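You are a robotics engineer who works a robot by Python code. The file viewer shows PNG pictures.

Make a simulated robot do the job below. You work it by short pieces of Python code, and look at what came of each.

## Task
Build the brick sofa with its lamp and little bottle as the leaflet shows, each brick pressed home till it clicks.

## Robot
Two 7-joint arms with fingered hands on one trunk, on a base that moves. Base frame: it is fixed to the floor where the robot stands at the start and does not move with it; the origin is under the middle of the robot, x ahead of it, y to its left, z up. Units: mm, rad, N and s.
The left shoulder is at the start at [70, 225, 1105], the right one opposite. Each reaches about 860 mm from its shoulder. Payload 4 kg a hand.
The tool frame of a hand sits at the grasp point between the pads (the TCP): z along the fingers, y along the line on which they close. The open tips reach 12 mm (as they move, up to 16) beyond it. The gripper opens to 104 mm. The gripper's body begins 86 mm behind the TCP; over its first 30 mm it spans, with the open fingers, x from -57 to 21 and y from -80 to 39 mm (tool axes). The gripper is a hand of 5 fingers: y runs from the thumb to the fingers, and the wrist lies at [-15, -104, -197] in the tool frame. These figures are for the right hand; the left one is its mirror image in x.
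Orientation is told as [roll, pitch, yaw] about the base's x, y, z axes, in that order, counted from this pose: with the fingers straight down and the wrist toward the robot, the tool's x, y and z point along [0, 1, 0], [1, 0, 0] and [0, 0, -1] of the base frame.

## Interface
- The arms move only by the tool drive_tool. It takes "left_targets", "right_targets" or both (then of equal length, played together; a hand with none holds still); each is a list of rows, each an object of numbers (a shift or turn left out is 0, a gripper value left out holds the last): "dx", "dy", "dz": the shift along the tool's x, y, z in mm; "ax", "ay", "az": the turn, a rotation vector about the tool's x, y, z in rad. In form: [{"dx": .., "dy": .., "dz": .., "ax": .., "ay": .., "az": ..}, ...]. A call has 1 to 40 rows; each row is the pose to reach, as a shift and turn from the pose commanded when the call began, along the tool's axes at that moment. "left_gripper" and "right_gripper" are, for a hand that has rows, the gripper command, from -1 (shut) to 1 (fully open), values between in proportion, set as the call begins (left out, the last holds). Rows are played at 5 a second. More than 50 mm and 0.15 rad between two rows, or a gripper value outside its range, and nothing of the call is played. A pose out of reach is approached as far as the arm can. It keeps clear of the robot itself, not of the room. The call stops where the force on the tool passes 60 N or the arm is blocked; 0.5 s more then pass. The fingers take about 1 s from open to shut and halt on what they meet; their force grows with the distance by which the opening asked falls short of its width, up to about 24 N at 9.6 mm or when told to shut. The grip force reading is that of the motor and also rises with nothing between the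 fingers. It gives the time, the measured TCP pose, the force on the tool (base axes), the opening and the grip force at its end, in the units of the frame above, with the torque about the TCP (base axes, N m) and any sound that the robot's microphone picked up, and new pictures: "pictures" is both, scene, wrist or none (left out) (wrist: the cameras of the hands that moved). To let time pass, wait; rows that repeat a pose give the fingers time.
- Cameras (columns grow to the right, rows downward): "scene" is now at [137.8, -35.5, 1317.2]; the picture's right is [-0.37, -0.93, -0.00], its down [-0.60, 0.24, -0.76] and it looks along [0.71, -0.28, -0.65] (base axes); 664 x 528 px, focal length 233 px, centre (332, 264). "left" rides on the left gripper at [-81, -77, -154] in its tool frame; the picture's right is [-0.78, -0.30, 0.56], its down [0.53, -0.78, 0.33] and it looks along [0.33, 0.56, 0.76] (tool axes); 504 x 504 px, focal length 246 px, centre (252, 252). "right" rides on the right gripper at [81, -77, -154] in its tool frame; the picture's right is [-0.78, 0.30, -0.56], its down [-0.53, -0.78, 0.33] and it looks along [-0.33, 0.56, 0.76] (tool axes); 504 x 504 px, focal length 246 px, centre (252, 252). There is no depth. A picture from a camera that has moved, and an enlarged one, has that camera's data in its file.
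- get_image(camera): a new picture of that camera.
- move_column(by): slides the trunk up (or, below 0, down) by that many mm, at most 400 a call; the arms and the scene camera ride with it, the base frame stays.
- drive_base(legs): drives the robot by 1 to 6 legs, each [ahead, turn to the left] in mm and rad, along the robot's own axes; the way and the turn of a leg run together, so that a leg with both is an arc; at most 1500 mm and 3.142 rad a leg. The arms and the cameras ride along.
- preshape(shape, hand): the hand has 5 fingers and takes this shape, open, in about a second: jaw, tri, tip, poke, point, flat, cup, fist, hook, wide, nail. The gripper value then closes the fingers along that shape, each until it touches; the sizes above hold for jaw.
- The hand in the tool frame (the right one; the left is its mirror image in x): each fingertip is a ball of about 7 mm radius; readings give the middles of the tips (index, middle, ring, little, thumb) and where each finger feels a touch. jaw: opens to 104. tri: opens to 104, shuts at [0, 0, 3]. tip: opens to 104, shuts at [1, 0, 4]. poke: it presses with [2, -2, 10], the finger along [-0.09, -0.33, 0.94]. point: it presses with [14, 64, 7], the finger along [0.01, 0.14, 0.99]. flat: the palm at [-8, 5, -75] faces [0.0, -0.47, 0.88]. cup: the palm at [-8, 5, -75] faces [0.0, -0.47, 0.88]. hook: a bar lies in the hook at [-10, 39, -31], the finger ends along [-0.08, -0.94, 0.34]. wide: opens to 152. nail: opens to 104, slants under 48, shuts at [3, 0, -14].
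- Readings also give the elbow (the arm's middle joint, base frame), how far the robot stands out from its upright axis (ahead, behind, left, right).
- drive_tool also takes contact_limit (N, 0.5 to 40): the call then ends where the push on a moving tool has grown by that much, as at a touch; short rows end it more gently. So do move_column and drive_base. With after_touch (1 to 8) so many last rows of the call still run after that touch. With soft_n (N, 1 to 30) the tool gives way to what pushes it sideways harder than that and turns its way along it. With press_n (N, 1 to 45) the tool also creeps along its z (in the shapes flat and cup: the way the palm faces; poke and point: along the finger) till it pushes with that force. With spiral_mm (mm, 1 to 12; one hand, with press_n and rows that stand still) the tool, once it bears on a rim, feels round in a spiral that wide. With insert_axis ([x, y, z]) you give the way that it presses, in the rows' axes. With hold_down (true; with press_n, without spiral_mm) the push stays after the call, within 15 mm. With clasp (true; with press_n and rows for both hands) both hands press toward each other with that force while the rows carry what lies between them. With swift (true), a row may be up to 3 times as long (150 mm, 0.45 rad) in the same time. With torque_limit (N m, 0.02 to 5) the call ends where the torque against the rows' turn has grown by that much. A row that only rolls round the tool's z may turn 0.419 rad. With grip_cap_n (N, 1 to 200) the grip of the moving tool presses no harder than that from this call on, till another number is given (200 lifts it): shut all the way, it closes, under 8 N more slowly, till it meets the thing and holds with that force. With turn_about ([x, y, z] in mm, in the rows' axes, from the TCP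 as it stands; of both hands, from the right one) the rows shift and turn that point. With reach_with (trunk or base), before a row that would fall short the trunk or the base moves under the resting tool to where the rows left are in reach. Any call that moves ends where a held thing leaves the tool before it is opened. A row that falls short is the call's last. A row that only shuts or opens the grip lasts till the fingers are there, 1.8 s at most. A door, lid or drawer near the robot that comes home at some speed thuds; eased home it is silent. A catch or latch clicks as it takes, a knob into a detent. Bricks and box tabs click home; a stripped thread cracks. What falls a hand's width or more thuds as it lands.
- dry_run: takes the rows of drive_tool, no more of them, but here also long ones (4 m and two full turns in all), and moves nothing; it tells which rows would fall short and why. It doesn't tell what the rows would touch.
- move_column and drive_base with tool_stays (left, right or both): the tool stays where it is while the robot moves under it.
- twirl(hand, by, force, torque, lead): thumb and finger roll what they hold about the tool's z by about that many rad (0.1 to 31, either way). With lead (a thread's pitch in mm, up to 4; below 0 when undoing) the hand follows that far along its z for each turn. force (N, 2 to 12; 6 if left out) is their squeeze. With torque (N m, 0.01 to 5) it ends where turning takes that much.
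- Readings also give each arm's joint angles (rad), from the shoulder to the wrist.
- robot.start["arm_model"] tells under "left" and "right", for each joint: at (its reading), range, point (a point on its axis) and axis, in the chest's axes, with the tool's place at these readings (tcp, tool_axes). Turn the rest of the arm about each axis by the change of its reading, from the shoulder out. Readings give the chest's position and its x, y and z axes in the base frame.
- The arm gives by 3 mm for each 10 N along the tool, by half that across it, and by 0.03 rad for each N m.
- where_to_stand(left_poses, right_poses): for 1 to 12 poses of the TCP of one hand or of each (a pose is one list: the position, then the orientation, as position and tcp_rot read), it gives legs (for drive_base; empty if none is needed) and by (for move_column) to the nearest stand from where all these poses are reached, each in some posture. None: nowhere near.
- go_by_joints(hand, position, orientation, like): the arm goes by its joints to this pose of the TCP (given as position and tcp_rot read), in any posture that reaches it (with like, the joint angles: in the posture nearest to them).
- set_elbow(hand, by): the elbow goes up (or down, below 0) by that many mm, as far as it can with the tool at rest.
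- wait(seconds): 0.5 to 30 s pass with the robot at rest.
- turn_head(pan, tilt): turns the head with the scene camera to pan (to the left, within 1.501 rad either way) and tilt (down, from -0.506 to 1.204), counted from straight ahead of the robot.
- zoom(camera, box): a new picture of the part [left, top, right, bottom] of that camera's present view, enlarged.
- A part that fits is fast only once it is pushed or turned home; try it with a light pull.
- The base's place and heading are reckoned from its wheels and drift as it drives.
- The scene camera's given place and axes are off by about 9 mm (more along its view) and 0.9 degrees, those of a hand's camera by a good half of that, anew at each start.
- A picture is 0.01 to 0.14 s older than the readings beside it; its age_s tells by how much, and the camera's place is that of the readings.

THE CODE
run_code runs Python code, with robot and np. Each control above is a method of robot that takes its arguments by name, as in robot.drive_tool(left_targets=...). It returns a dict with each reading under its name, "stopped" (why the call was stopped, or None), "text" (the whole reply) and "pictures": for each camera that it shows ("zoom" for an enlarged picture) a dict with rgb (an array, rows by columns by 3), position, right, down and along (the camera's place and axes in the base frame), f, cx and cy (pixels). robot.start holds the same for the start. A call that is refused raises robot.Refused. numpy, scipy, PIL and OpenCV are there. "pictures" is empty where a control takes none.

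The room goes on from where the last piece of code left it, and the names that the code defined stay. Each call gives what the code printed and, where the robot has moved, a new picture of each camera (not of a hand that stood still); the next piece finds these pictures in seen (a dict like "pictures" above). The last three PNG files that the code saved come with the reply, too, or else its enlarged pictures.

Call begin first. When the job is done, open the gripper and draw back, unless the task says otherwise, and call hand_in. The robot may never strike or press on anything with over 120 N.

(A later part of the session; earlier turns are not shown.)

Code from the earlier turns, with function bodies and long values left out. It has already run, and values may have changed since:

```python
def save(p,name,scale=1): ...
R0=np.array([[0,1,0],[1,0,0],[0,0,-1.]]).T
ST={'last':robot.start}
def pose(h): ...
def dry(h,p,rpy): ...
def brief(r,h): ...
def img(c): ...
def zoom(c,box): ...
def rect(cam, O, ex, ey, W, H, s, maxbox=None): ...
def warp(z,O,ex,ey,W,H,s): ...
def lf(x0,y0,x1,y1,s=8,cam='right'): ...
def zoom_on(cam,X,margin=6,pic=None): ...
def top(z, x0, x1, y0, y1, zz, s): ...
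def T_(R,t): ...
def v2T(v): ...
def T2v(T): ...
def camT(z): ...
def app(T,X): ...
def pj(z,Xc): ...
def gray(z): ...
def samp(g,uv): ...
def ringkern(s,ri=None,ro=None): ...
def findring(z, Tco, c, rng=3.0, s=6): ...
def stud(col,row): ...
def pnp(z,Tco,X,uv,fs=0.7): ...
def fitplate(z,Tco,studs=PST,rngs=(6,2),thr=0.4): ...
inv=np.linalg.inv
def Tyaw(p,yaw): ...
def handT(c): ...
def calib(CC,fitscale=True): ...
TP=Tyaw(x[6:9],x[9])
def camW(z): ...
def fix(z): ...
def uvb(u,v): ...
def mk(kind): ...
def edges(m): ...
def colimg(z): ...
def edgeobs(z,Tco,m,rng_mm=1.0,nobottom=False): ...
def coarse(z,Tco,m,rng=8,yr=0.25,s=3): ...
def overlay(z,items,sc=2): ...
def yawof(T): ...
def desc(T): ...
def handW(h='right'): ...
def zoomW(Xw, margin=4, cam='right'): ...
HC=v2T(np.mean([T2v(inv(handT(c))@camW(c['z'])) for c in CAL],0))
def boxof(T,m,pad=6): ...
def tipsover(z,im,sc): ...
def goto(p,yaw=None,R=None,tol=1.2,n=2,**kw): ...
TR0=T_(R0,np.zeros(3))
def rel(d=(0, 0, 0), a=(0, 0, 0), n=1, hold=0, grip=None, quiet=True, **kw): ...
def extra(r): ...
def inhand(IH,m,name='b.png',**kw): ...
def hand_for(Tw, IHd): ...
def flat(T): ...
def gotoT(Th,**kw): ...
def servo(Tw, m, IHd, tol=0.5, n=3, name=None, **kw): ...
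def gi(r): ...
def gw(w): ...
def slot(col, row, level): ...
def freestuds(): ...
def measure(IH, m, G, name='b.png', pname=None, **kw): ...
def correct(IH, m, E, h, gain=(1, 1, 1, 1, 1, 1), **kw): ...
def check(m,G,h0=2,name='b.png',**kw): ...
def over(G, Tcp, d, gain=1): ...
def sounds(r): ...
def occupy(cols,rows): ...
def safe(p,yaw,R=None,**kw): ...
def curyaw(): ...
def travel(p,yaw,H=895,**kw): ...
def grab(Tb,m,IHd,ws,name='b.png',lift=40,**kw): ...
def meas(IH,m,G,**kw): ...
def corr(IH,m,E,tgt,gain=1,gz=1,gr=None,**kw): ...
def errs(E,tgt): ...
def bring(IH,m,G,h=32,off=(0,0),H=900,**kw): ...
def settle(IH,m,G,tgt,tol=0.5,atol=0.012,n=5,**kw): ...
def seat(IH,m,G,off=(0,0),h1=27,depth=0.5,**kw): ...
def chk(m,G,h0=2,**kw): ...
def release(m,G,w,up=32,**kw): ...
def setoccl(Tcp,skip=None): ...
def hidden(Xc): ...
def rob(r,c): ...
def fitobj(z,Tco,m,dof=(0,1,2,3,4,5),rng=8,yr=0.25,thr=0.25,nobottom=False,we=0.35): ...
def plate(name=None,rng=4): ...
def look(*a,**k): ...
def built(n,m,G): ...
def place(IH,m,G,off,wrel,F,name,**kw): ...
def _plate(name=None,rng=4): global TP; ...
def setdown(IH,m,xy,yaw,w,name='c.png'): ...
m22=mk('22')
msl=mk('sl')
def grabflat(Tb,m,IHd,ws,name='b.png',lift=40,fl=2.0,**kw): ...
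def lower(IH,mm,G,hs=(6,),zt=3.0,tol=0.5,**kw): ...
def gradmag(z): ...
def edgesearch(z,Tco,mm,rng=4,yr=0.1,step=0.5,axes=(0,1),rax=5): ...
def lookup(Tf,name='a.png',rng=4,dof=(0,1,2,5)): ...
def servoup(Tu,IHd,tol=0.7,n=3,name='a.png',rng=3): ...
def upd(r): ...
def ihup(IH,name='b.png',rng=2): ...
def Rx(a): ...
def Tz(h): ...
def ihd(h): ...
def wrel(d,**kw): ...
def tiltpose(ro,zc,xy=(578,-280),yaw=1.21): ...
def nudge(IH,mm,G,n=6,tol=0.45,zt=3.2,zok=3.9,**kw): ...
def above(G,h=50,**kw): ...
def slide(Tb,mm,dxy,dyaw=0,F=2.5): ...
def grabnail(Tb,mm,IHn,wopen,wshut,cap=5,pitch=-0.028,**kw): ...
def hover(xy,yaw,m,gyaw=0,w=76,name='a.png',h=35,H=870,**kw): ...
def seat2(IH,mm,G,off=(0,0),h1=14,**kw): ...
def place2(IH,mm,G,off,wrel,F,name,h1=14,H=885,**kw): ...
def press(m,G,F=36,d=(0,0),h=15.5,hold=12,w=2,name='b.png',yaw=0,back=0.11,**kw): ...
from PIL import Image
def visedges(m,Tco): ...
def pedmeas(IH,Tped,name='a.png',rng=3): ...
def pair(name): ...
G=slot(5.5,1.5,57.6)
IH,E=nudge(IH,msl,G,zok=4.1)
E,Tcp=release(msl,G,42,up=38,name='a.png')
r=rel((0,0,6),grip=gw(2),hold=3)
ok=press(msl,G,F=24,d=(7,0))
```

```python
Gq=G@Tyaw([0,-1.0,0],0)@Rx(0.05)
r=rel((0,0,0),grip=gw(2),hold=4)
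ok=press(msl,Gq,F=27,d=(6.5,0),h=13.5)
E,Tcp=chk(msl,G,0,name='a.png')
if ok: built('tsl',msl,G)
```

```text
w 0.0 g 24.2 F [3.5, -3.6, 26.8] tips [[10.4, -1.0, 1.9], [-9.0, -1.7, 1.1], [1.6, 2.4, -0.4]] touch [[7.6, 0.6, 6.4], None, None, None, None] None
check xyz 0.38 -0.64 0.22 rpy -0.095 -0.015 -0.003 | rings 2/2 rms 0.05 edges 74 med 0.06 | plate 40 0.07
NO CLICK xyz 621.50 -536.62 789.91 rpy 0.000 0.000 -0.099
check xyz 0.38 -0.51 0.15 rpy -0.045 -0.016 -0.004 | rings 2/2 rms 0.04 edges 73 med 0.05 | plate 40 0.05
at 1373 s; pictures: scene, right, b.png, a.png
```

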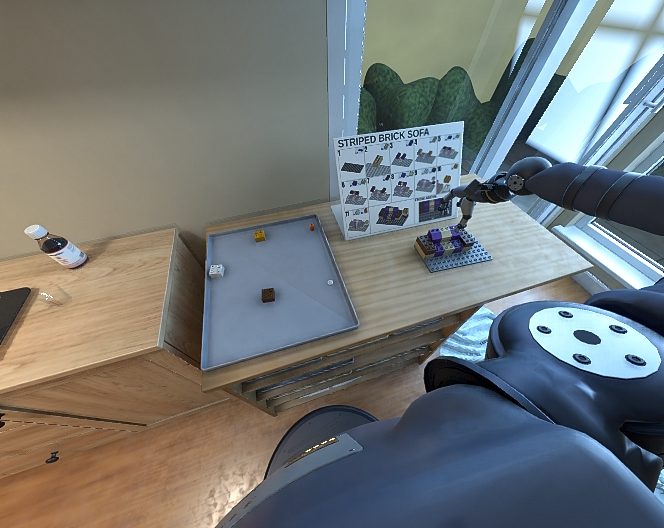

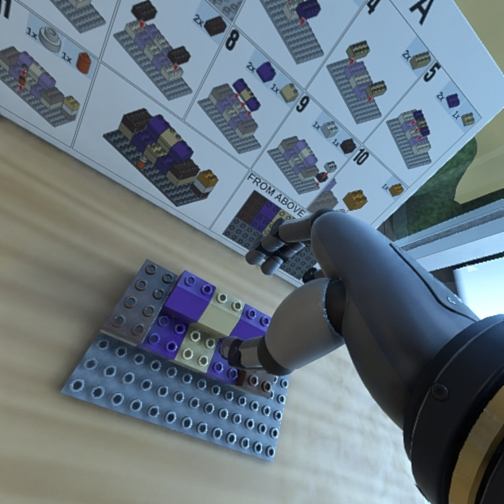

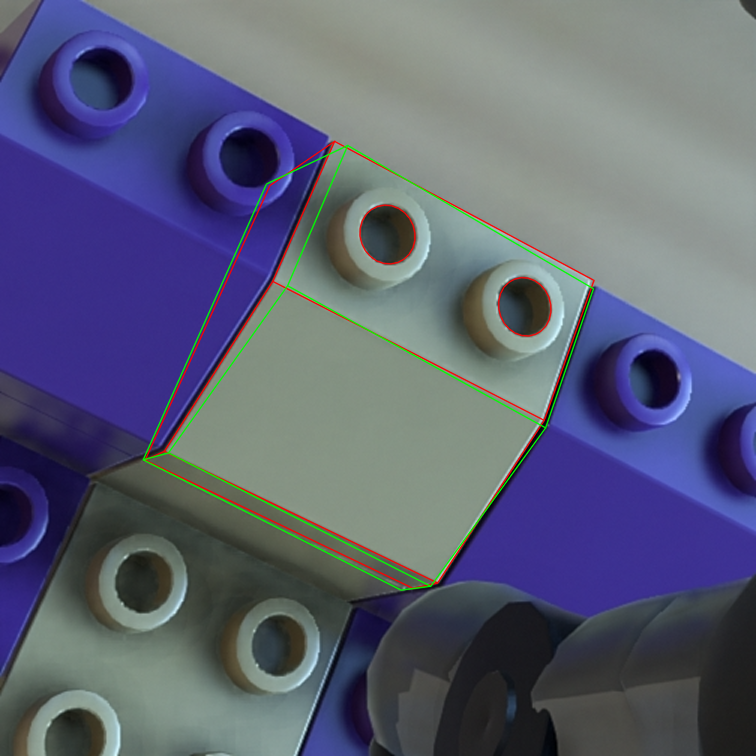

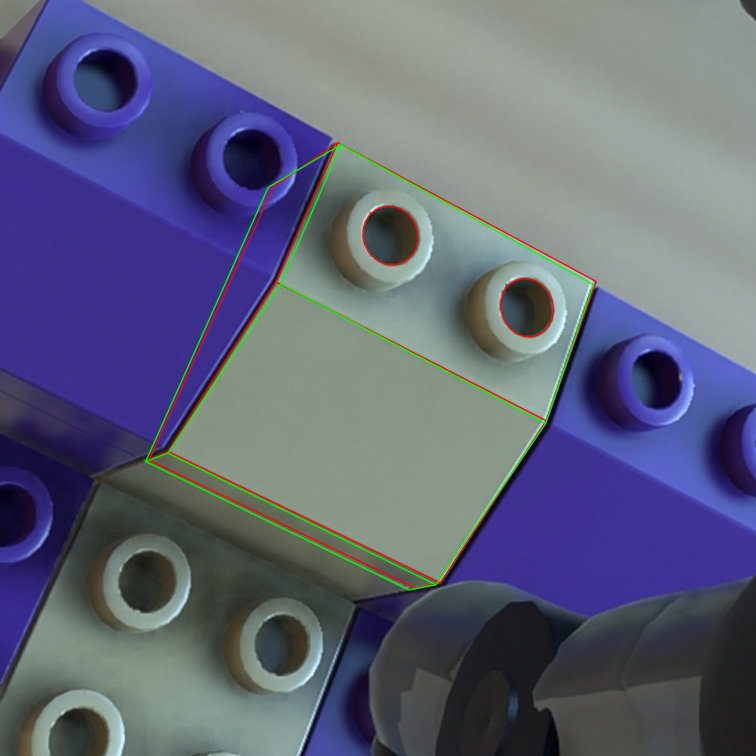

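```python
def press1(G,pt,F,roll=-0.12,back=0.11,side=0.0,name='c.png',m=None,gap=3):
    # press with the index fingertip of the shut hand on the point pt of the part's frame
    if ST['last']['right_width']>6: r=rel(grip=gw(2),hold=5)
    t=R0@np.array(ST['last']['right_fingertips'][0]); print('index',t)
    t=np.array([-0.3,8.6,-2.7])
    Gq=G@Tyaw(np.array(pt)+[0,0,7+gap],0)@Rx(roll)@Tyaw(-t,0)
    upd(robot.wait(seconds=0.5)); Tcp,n,e=plate(); over(Gq,Tcp,[0,0,5])
    for i in range(4):
        upd(robot.wait(seconds=0.5)); Tcp,n,e=plate(); v=inv(TR0@HC@Tcp@Gq)
        if i and np.abs(v[:2,3]).max()<0.8: break
        over(Gq,Tcp,[0,0,0],0.7)
    r=rel(hold=6,press_n=5); s=sounds(r); gi(r)
    Tcp,n,e=plate(); print('tips in part frame',app(inv(HC@Tcp@G),np.array(r['right_fingertips'])[[0,1,4]]).round(1).tolist())
    r=rel((-back*F,side*F,0),n=4,hold=8,press_n=F); gi(r); s=sounds(r) or s
    Tcp,n,e=plate(); print('tips in part frame',app(inv(HC@Tcp@G),np.array(r['right_fingertips'])[[0,1,4]]).round(1).tolist())
    save(zoomW(boxof(TP@G,m or msl,12)),name,1.5)
    r=rel((back*F,-side*F,F*0.35),n=3); s=sounds(r) or s
    r=rel((0,0,14),n=2); sounds(r)
    r=rel((0,0,15),n=1,hold=2,grip=gw(60)); sounds(r)
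    print('CLICK' if s else 'NO CLICK'); return bool(s)
print(R0)
ok=press1(G,(6.5,-8,1.2),24)
E,Tcp=chk(msl,G,0,name='a.png')
if ok: built('tsl',msl,G)
```

```text
[[ 0.  1.  0.]
 [ 1.  0.  0.]
 [ 0.  0. -1.]]
index [ 2.   9.  -3.5]
w 0.3 g 24.5 F [0.0, -0.9, 4.9] tips [[9.3, 1.0, 2.1], [-9.7, 1.0, 2.3], [-0.6, -0.2, 1.0]] touch None None
tips in part frame [[7.6, -7.6, 9.4], [7.6, -26.5, 11.5], [6.4, -17.3, 11.7]]
w 0.3 g 23.5 F [4.1, -1.1, 25.1] tips [[8.9, -0.1, 3.2], [-9.7, 1.0, 2.3], [-0.6, -0.2, 1.0]] touch [[10.2, 0.5, 6.6], None, None, None, None] None
SOUND ['heard: click']
tips in part frame [[7.5, -8.2, 7.4], [8.5, -26.6, 10.4], [7.3, -17.4, 10.7]]
CLICK
check xyz 0.35 -0.40 -0.12 rpy -0.027 -0.013 -0.006 | rings 2/2 rms 0.05 edges 78 med 0.06 | plate 40 0.07
at 1388 s; pictures: scene, right, c.png, a.png
```

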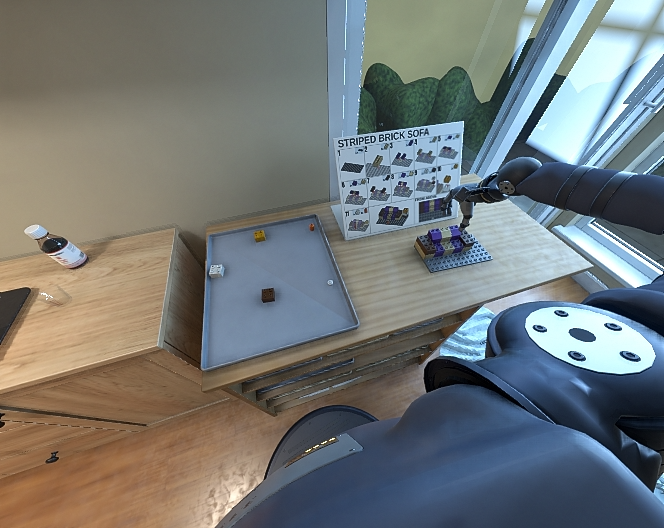

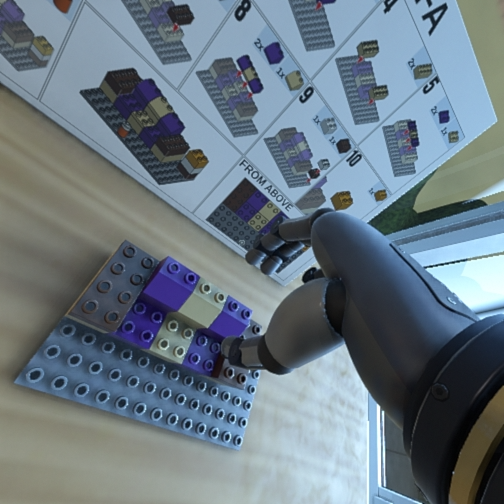

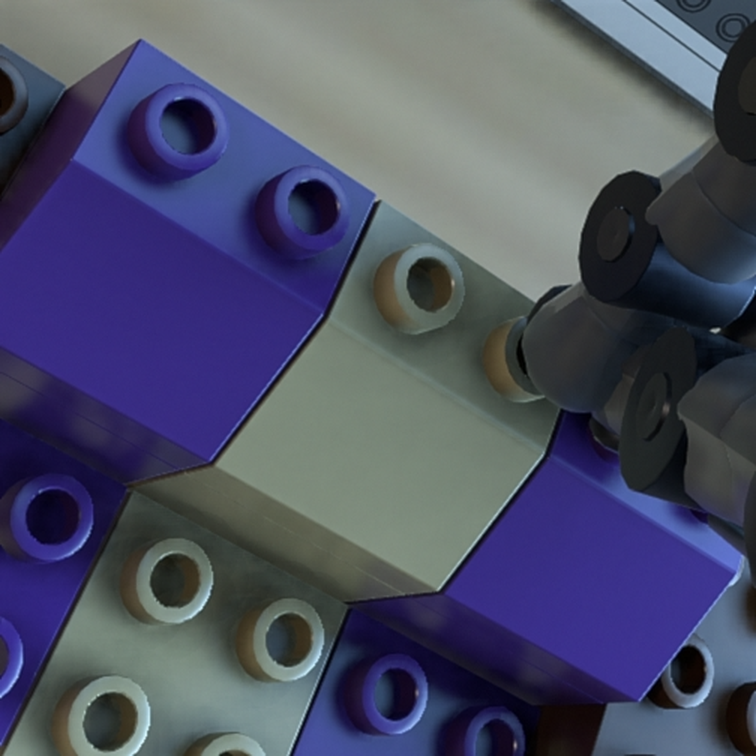

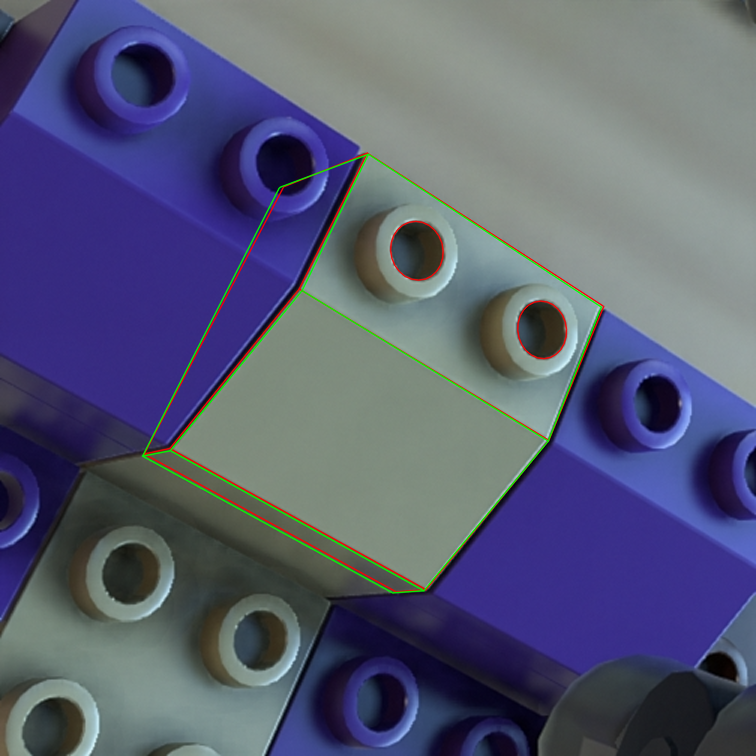

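```python
safe(handW()[:3,3]+[0,0,10],-0.1)
Tb=hover((651.3,35.6),-0.165,m22,w=42,H=900)
IH=grab(Tb,m22,Tyaw([0,0,7.0],0),(31,24))
print(ST['last']['right_joint angles'],ST['last']['right_elbow'])
```

```text
look xyz 650.53 36.08 807.48 rpy 0.002 -0.004 -0.161 rings 3/4 rms 0.04 edges 91 med 0.04
look xyz 651.18 36.57 807.60 rpy 0.004 -0.006 -0.161 rings 4/4 rms 0.04 edges 103 med 0.06
  off [-0.53 -1.   -0.63] 0.002
look xyz 650.49 36.02 807.70 rpy 0.002 -0.002 -0.163 rings 4/4 rms 0.05 edges 107 med 0.04
  off [2.68 1.7  1.  ] 0.0
look xyz 649.88 36.32 806.88 rpy 0.003 -0.004 -0.161 rings 4/4 rms 0.05 edges 107 med 0.06
  off [ 0.02 -0.29 -0.87] 0.0
look xyz 650.87 35.41 807.04 rpy 0.003 -0.003 -0.164 rings 4/4 rms 0.05 edges 105 med 0.05
  off [-0.    0.64  1.02] -0.0
w 28.7 g 12.1 F [0.6, 0.9, -0.3] tips [[9.1, 21.3, 3.9], [-8.1, 20.0, 2.2], [0.0, -19.4, 2.4]] touch [[8.6, 17.8, 3.3], [-8.1, 16.7, 3.1], None, None, [0.2, -15.3, 1.8]] None
w 29.1 g 13.8 F [0.1, 0.2, -0.1] tips [[8.8, 21.0, 2.0], [-8.1, 21.2, 4.4], [0.0, -19.4, 2.4]] touch [[9.5, 17.3, 3.4], [-7.7, 15.3, 3.1], None, None, [0.1, -15.2, 4.0]] None
inhand xyz 1.33 0.59 8.75 rpy 0.005 0.008 -0.019 rings 4/4 rms 0.03 edges 81 med 0.06
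[1.314, 0.396, -1.618, 1.974, 0.679, -1.742, 1.871] [582.1, -270.6, 1055.8]
at 1404 s; pictures: scene, right, a.png, b.png
```

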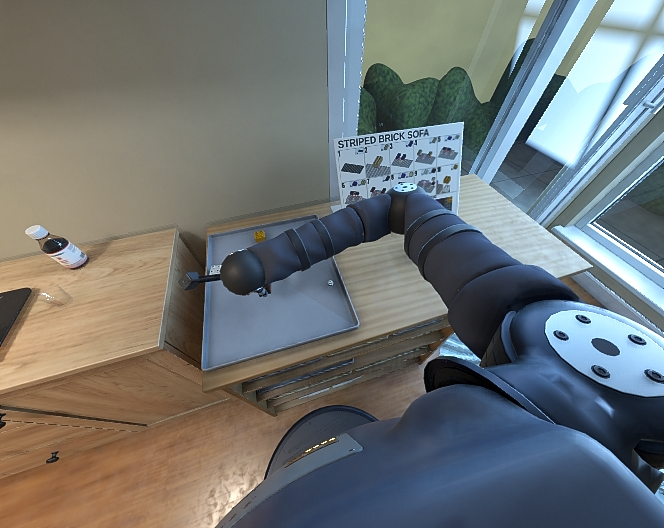

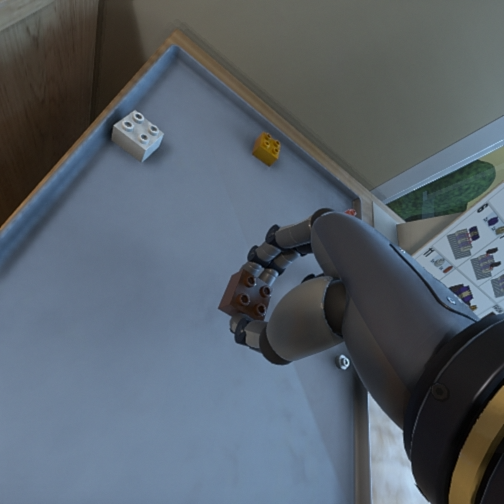

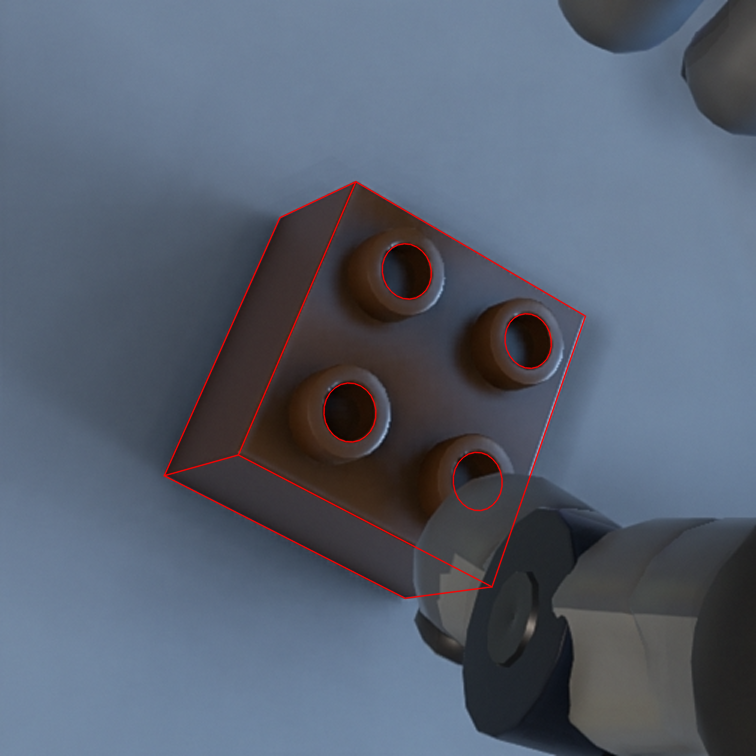

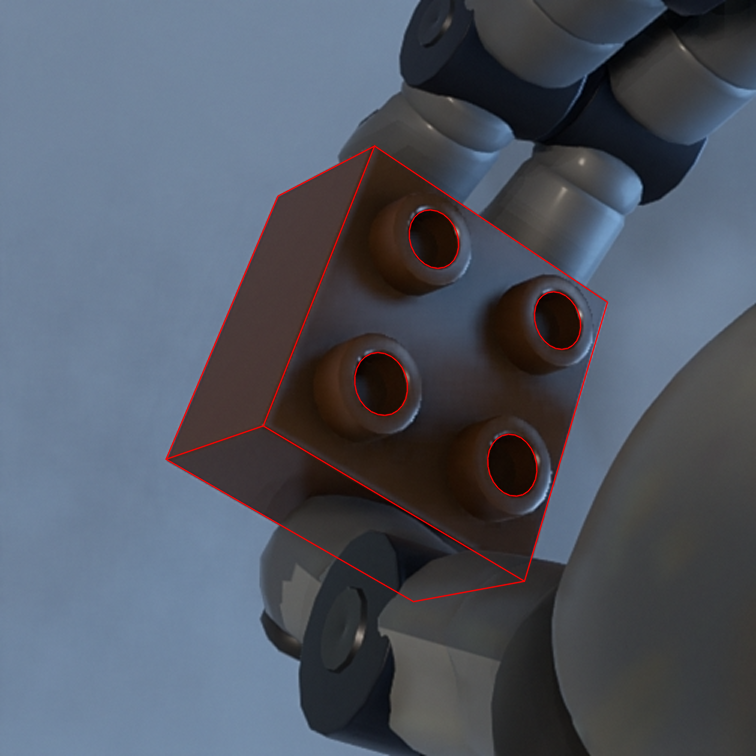

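```python
G=slot(12.5,1.5,19.2); place2(IH,m22,G,(0,0),41,24,'br22',h1=14,H=900)
```

```text
err(bottom) xyz -0.36 -0.12 29.92 rpy -0.013 0.000 0.004 | IH xyz 1.36 1.01 8.90 rpy -0.010 0.006 -0.020 | rings 4/4 rms 0.03 edges 92 med 0.06 | plate 30 0.07
err(bottom) xyz 0.42 -0.11 22.28 rpy -0.002 0.009 -0.004 | IH xyz 1.37 0.99 8.85 rpy -0.009 0.005 -0.020 | rings 4/4 rms 0.04 edges 86 med 0.05 | plate 29 0.05
err(bottom) xyz 1.58 1.16 16.44 rpy -0.004 -0.001 0.004 | IH xyz 1.30 1.06 8.98 rpy -0.008 0.006 -0.020 | rings 4/4 rms 0.04 edges 88 med 0.05 | plate 28 0.06
err(bottom) xyz 1.62 0.28 15.08 rpy 0.006 -0.004 -0.004 | IH xyz 1.40 0.96 8.81 rpy -0.008 0.005 -0.020 | rings 4/4 rms 0.04 edges 83 med 0.05 | plate 27 0.07
err(bottom) xyz 0.52 0.24 14.86 rpy -0.005 0.002 0.004 | IH xyz 1.34 1.04 8.93 rpy -0.009 0.007 -0.021 | rings 4/4 rms 0.04 edges 86 med 0.05 | plate 27 0.05
err(bottom) xyz 0.45 0.23 14.99 rpy -0.003 0.001 0.004 | IH xyz 1.33 1.05 8.94 rpy -0.009 0.007 -0.020 | rings 4/4 rms 0.04 edges 85 med 0.05 | plate 27 0.07
err(bottom) xyz 0.03 0.78 9.31 rpy 0.002 0.001 -0.001 | IH xyz 1.34 1.05 8.92 rpy -0.009 0.006 -0.020 | rings 4/4 rms 0.04 edges 86 med 0.05 | plate 27 0.07
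err(bottom) xyz 0.09 0.89 7.31 rpy 0.003 0.002 -0.001 | IH xyz 1.32 1.05 8.95 rpy -0.008 0.006 -0.020 | rings 4/4 rms 0.04 edges 86 med 0.05 | plate 27 0.07
err(bottom) xyz -0.95 1.14 7.14 rpy 0.002 0.002 -0.001 | IH xyz 1.30 1.08 8.99 rpy -0.009 0.007 -0.020 | rings 4/4 rms 0.04 edges 86 med 0.05 | plate 27 0.05
err(bottom) xyz 0.31 0.77 7.87 rpy 0.002 -0.000 -0.001 | IH xyz 1.34 1.04 8.92 rpy -0.008 0.006 -0.020 | rings 4/4 rms 0.04 edges 87 med 0.05 | plate 27 0.07
err(bottom) xyz 0.07 0.07 3.44 rpy -0.006 0.003 -0.001 | IH xyz 1.32 0.99 8.95 rpy -0.008 0.005 -0.020 | rings 4/4 rms 0.05 edges 95 med 0.07 | plate 26 0.06
w 29.0 g 13.4 F [-0.1, -0.3, 0.7] tips [[8.8, 21.0, 2.0], [-8.6, 21.5, 3.5], [0.0, -19.4, 2.4]] touch [[9.2, 17.8, 2.8], [-7.8, 16.8, 3.9], None, None, [0.0, -15.5, 3.4]] None
check xyz 0.04 0.08 3.30 rpy -0.001 0.012 0.001 | rings 4/4 rms 0.04 edges 94 med 0.05 | plate 28 0.04
w 0.0 g 4.8 F [0.6, -1.5, 24.3] tips [[7.8, 0.0, 3.5], [-9.6, 0.4, 3.1], [-0.6, -1.7, 0.4]] touch None None
SOUND ['heard: click']
check xyz -0.01 0.14 0.01 rpy 0.005 0.003 -0.002 | rings 4/4 rms 0.04 edges 113 med 0.03 | plate 29 0.05
CLICK xyz 622.21 -536.64 790.17 rpy 0.000 0.000 -0.094
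at 1439 s; pictures: scene, right, a.png, b.png
```

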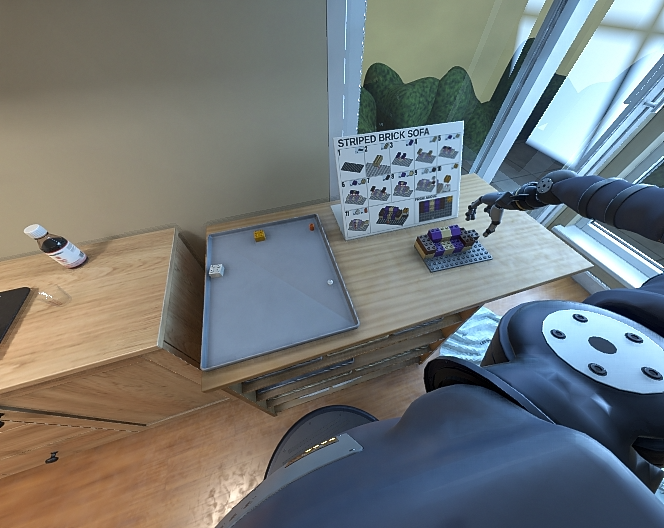

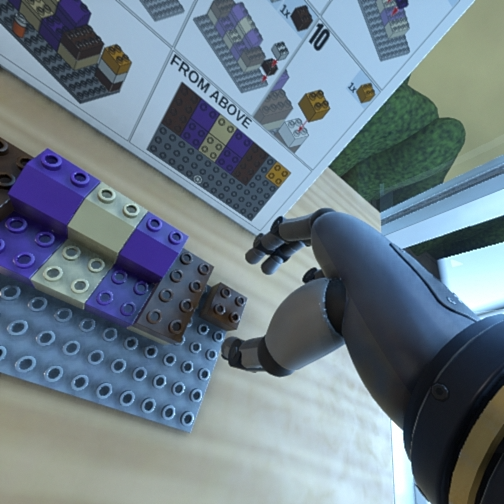

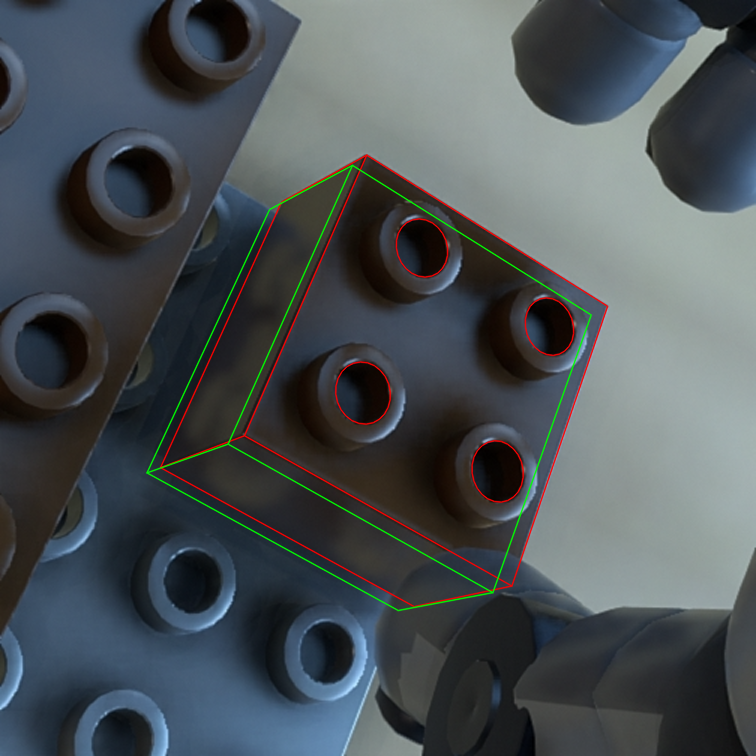

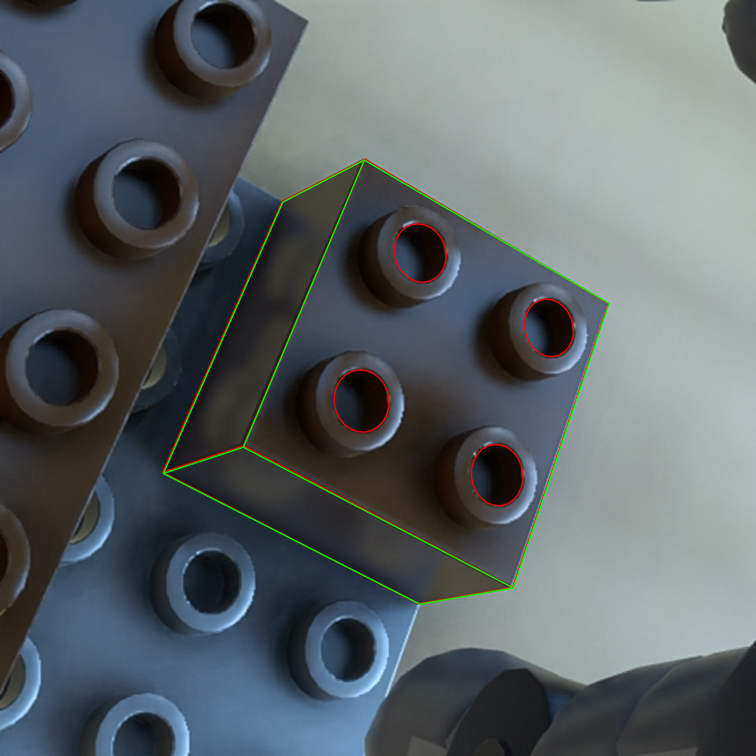

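```python
Tb=hover((775.8,163.8),-0.227,m22,w=42,H=900)
print(ST['last']['right_joint angles'],ST['last']['right_elbow'])
z=zoomW(boxof(Tb,m22,35)); Image.fromarray(top(fix(z),720,830,120,220,803,7)).save('b.png')
```

```text
look xyz 781.44 165.70 807.91 rpy -0.003 -0.007 -0.208 rings 4/4 rms 0.04 edges 113 med 0.03
[1.342, -0.058, -1.522, 1.103, 0.696, -1.524, 1.583] [573.0, -122.4, 1058.4]
at 1447 s; pictures: scene, right, a.png, b.png
```

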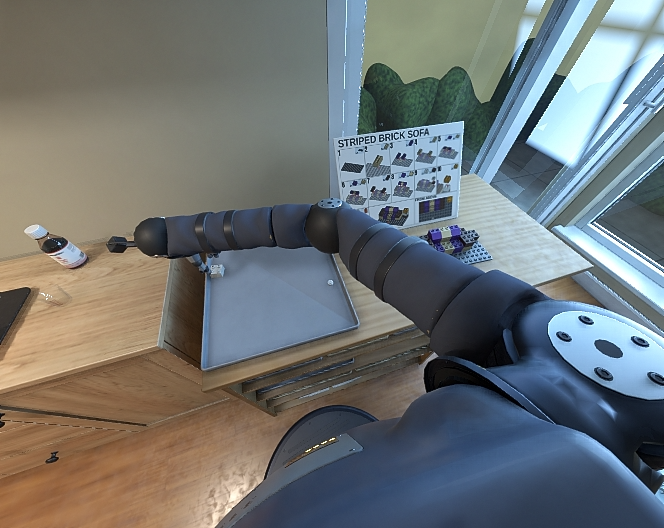

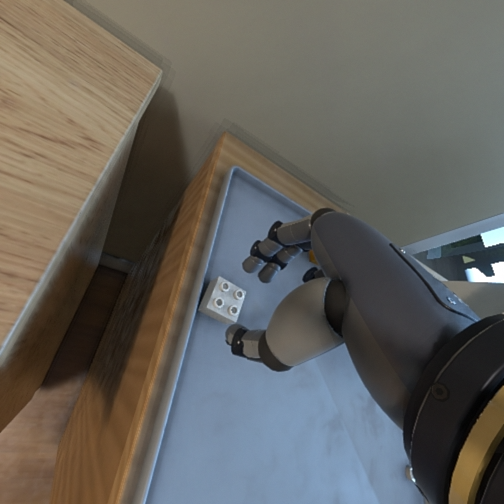

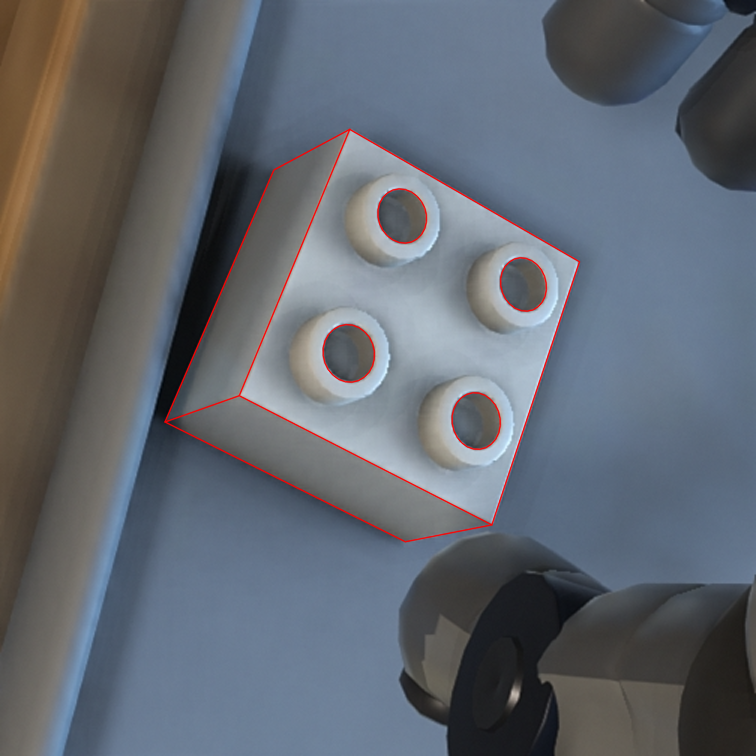

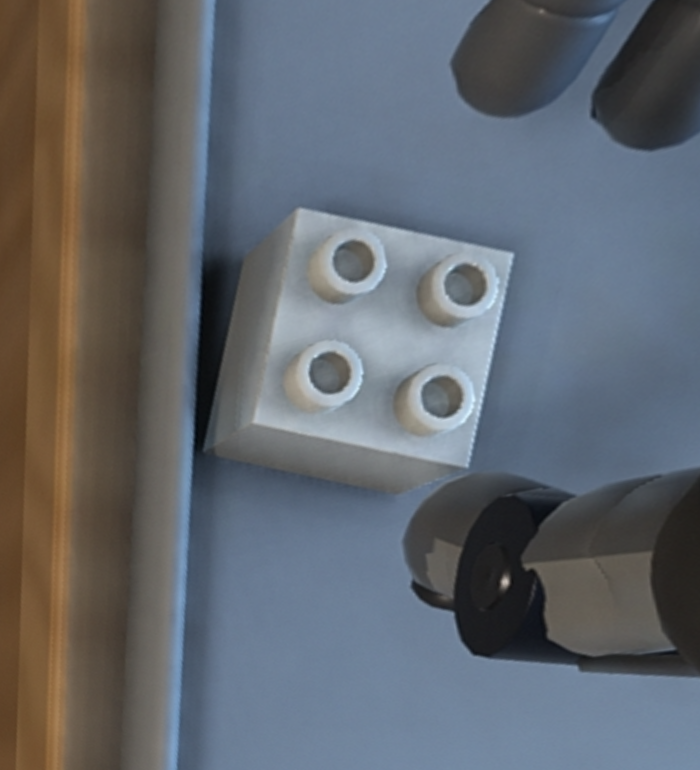

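```python
IH=grab(Tb,m22,Tyaw([0,0,6.5],0),(31,24))
G=slot(12.5,1.5,38.4); place2(IH,m22,G,(0,0),41,24,'wh22',h1=14,H=900)
```

```text
look xyz 780.65 164.15 808.41 rpy -0.004 -0.007 -0.210 rings 4/4 rms 0.04 edges 99 med 0.03
  off [-2.22  1.62 -0.45] -0.001
look xyz 780.68 164.41 807.64 rpy -0.004 -0.006 -0.208 rings 4/4 rms 0.04 edges 103 med 0.03
  off [ 0.01  1.12 -0.42] -0.0
look xyz 781.23 165.79 806.47 rpy -0.004 -0.007 -0.210 rings 4/4 rms 0.05 edges 109 med 0.04
  off [-0.46 -0.6  -0.23] -0.001
w 27.0 g 8.7 F [-0.1, -0.1, -0.2] tips [[8.9, 20.8, 3.9], [-8.5, 21.5, 4.4], [-0.2, -20.9, 2.4]] touch [[8.8, 16.4, 3.8], [-7.9, 16.2, 3.9], None, None, [-0.1, -15.4, 3.2]] None
w 26.6 g 7.1 F [-1.0, 0.5, -0.4] tips [[8.9, 20.8, 3.9], [-8.3, 20.4, 3.6], [-0.3, -22.1, 2.5]] touch [[8.8, 16.3, 3.4], [-8.9, 16.1, 4.6], None, None, [-0.3, -16.1, 2.5]] None
inhand xyz -0.26 -0.63 6.09 rpy -0.018 -0.003 -0.016 rings 4/4 rms 0.04 edges 89 med 0.04
err(bottom) xyz -2.64 -0.92 32.99 rpy -0.017 0.012 0.007 | IH xyz -0.08 -0.33 5.89 rpy -0.015 0.009 -0.011 | rings 4/4 rms 0.03 edges 84 med 0.03 | plate 30 0.06
err(bottom) xyz -0.58 -0.01 23.19 rpy -0.004 -0.001 -0.004 | IH xyz -0.12 -0.20 6.01 rpy -0.014 0.009 -0.013 | rings 4/4 rms 0.04 edges 91 med 0.06 | plate 29 0.08
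err(bottom) xyz 0.21 -0.32 16.59 rpy 0.005 -0.002 -0.003 | IH xyz -0.08 -0.24 5.95 rpy -0.014 0.010 -0.012 | rings 4/4 rms 0.04 edges 91 med 0.05 | plate 29 0.05
err(bottom) xyz -0.27 -0.47 14.72 rpy 0.005 -0.001 0.005 | IH xyz -0.09 -0.23 5.96 rpy -0.014 0.010 -0.012 | rings 4/4 rms 0.04 edges 93 med 0.05 | plate 29 0.07
err(bottom) xyz -0.27 -0.31 14.83 rpy 0.006 -0.002 0.006 | IH xyz -0.12 -0.21 6.01 rpy -0.014 0.010 -0.012 | rings 4/4 rms 0.04 edges 94 med 0.05 | plate 29 0.07
err(bottom) xyz -1.07 -0.61 8.95 rpy 0.000 -0.001 -0.003 | IH xyz -0.10 -0.22 5.99 rpy -0.013 0.009 -0.011 | rings 4/4 rms 0.04 edges 91 med 0.05 | plate 28 0.06
err(bottom) xyz 0.85 -0.20 7.81 rpy -0.003 0.000 -0.002 | IH xyz -0.10 -0.22 5.98 rpy -0.013 0.009 -0.011 | rings 4/4 rms 0.04 edges 91 med 0.05 | plate 28 0.06
err(bottom) xyz -0.05 -0.04 7.74 rpy -0.001 -0.001 0.007 | IH xyz -0.09 -0.24 5.96 rpy -0.013 0.009 -0.010 | rings 4/4 rms 0.04 edges 93 med 0.06 | plate 28 0.05
err(bottom) xyz -1.40 0.58 4.95 rpy -0.002 -0.006 0.007 | IH xyz -0.21 -0.25 6.07 rpy -0.013 0.005 -0.011 | rings 4/4 rms 0.04 edges 92 med 0.05 | plate 29 0.07
[-0.4, 0.3, -0.5]
err(bottom) xyz -1.18 0.65 4.94 rpy -0.001 -0.007 -0.002 | IH xyz -0.16 -0.23 6.00 rpy -0.013 0.004 -0.011 | rings 4/4 rms 0.04 edges 93 med 0.04 | plate 29 0.05
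[0.7, 0.2, 0.1]
err(bottom) xyz -0.36 0.44 4.59 rpy 0.013 0.007 -0.004 | IH xyz -0.16 -0.18 5.95 rpy -0.001 0.008 -0.017 | rings 4/4 rms 0.04 edges 91 med 0.05 | plate 28 0.06
w 27.0 g 6.9 F [1.1, 0.3, -0.8] tips [[8.9, 20.8, 3.9], [-7.2, 19.9, 4.4], [-0.4, -21.7, 3.6]] touch [[9.1, 15.7, 4.1], [-7.8, 16.3, 4.6], None, None, [0.1, -16.5, 3.2]] None
check xyz -0.34 0.46 4.60 rpy 0.018 0.008 -0.003 | rings 4/4 rms 0.03 edges 99 med 0.04 | plate 30 0.05
w 0.1 g 24.4 F [3.0, -0.3, 23.3] tips [[8.5, 1.8, 3.7], [-9.4, -3.2, 1.0], [-0.8, 1.1, -0.1]] touch [[4.7, 3.8, 7.3], None, None, None, None] None
SOUND ['heard: click']
check xyz -0.17 0.23 0.61 rpy -0.002 -0.002 -0.003 | rings 4/4 rms 0.03 edges 114 med 0.03 | plate 30 0.06
CLICK xyz 622.83 -537.34 790.02 rpy 0.000 0.000 -0.100
at 1491 s; pictures: scene, right, a.png, b.png
```

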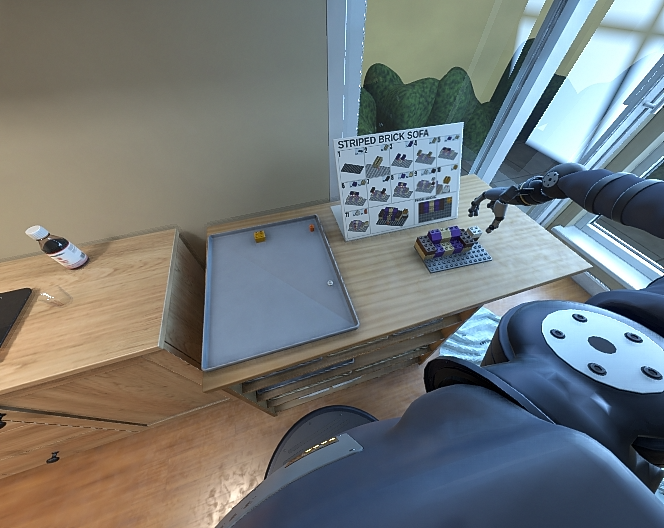

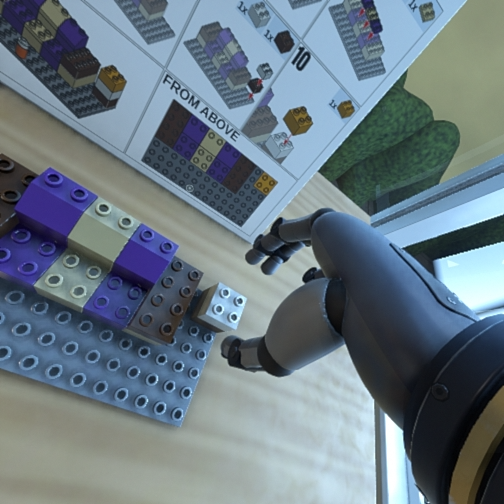

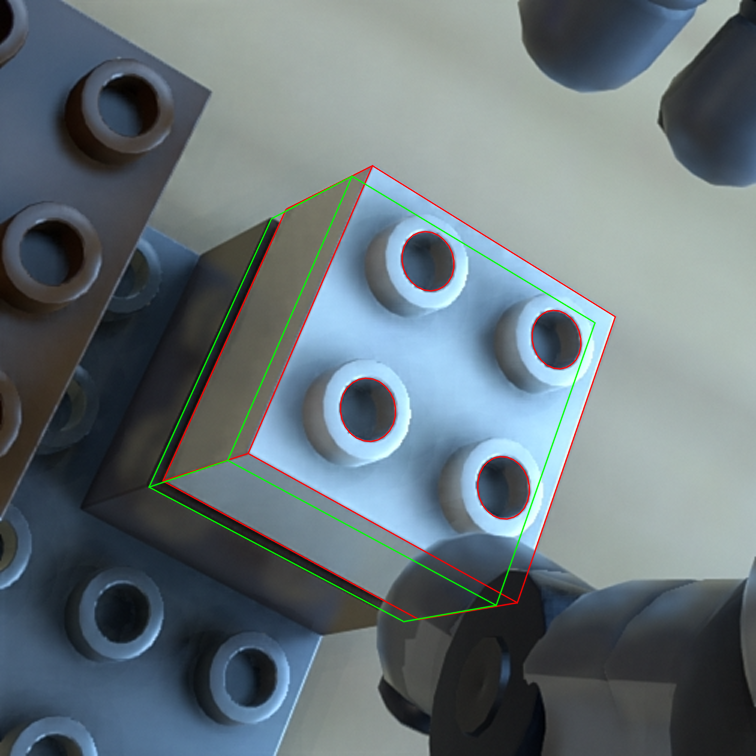

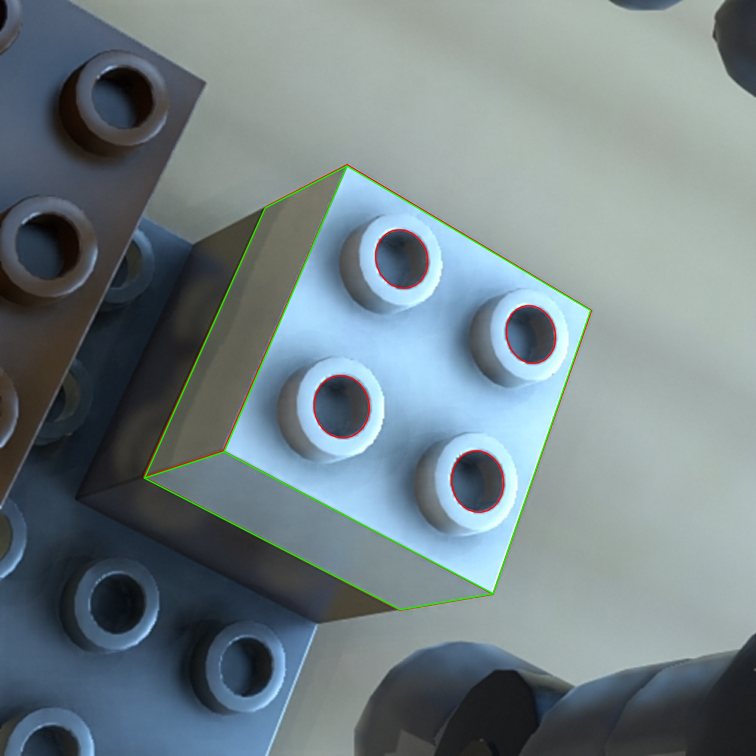

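```python
Tb=hover((886,24.5),0.0,m22,w=42,H=900,rng=12,yr=0.5)
print(ST['last']['right_joint angles'],ST['last']['right_elbow'])
z=zoomW(boxof(Tb,m22,45)); Image.fromarray(top(fix(z),840,960,-30,80,803,6)).save('b.png')
```

```text
look xyz 884.22 25.51 805.90 rpy -0.003 -0.006 -0.015 rings 4/4 rms 0.05 edges 102 med 0.09
[1.34, 0.284, -1.459, 1.087, 0.785, -1.164, 1.093] [583.5, -233.2, 1061.3]
at 1501 s; pictures: scene, right, a.png, b.png
```

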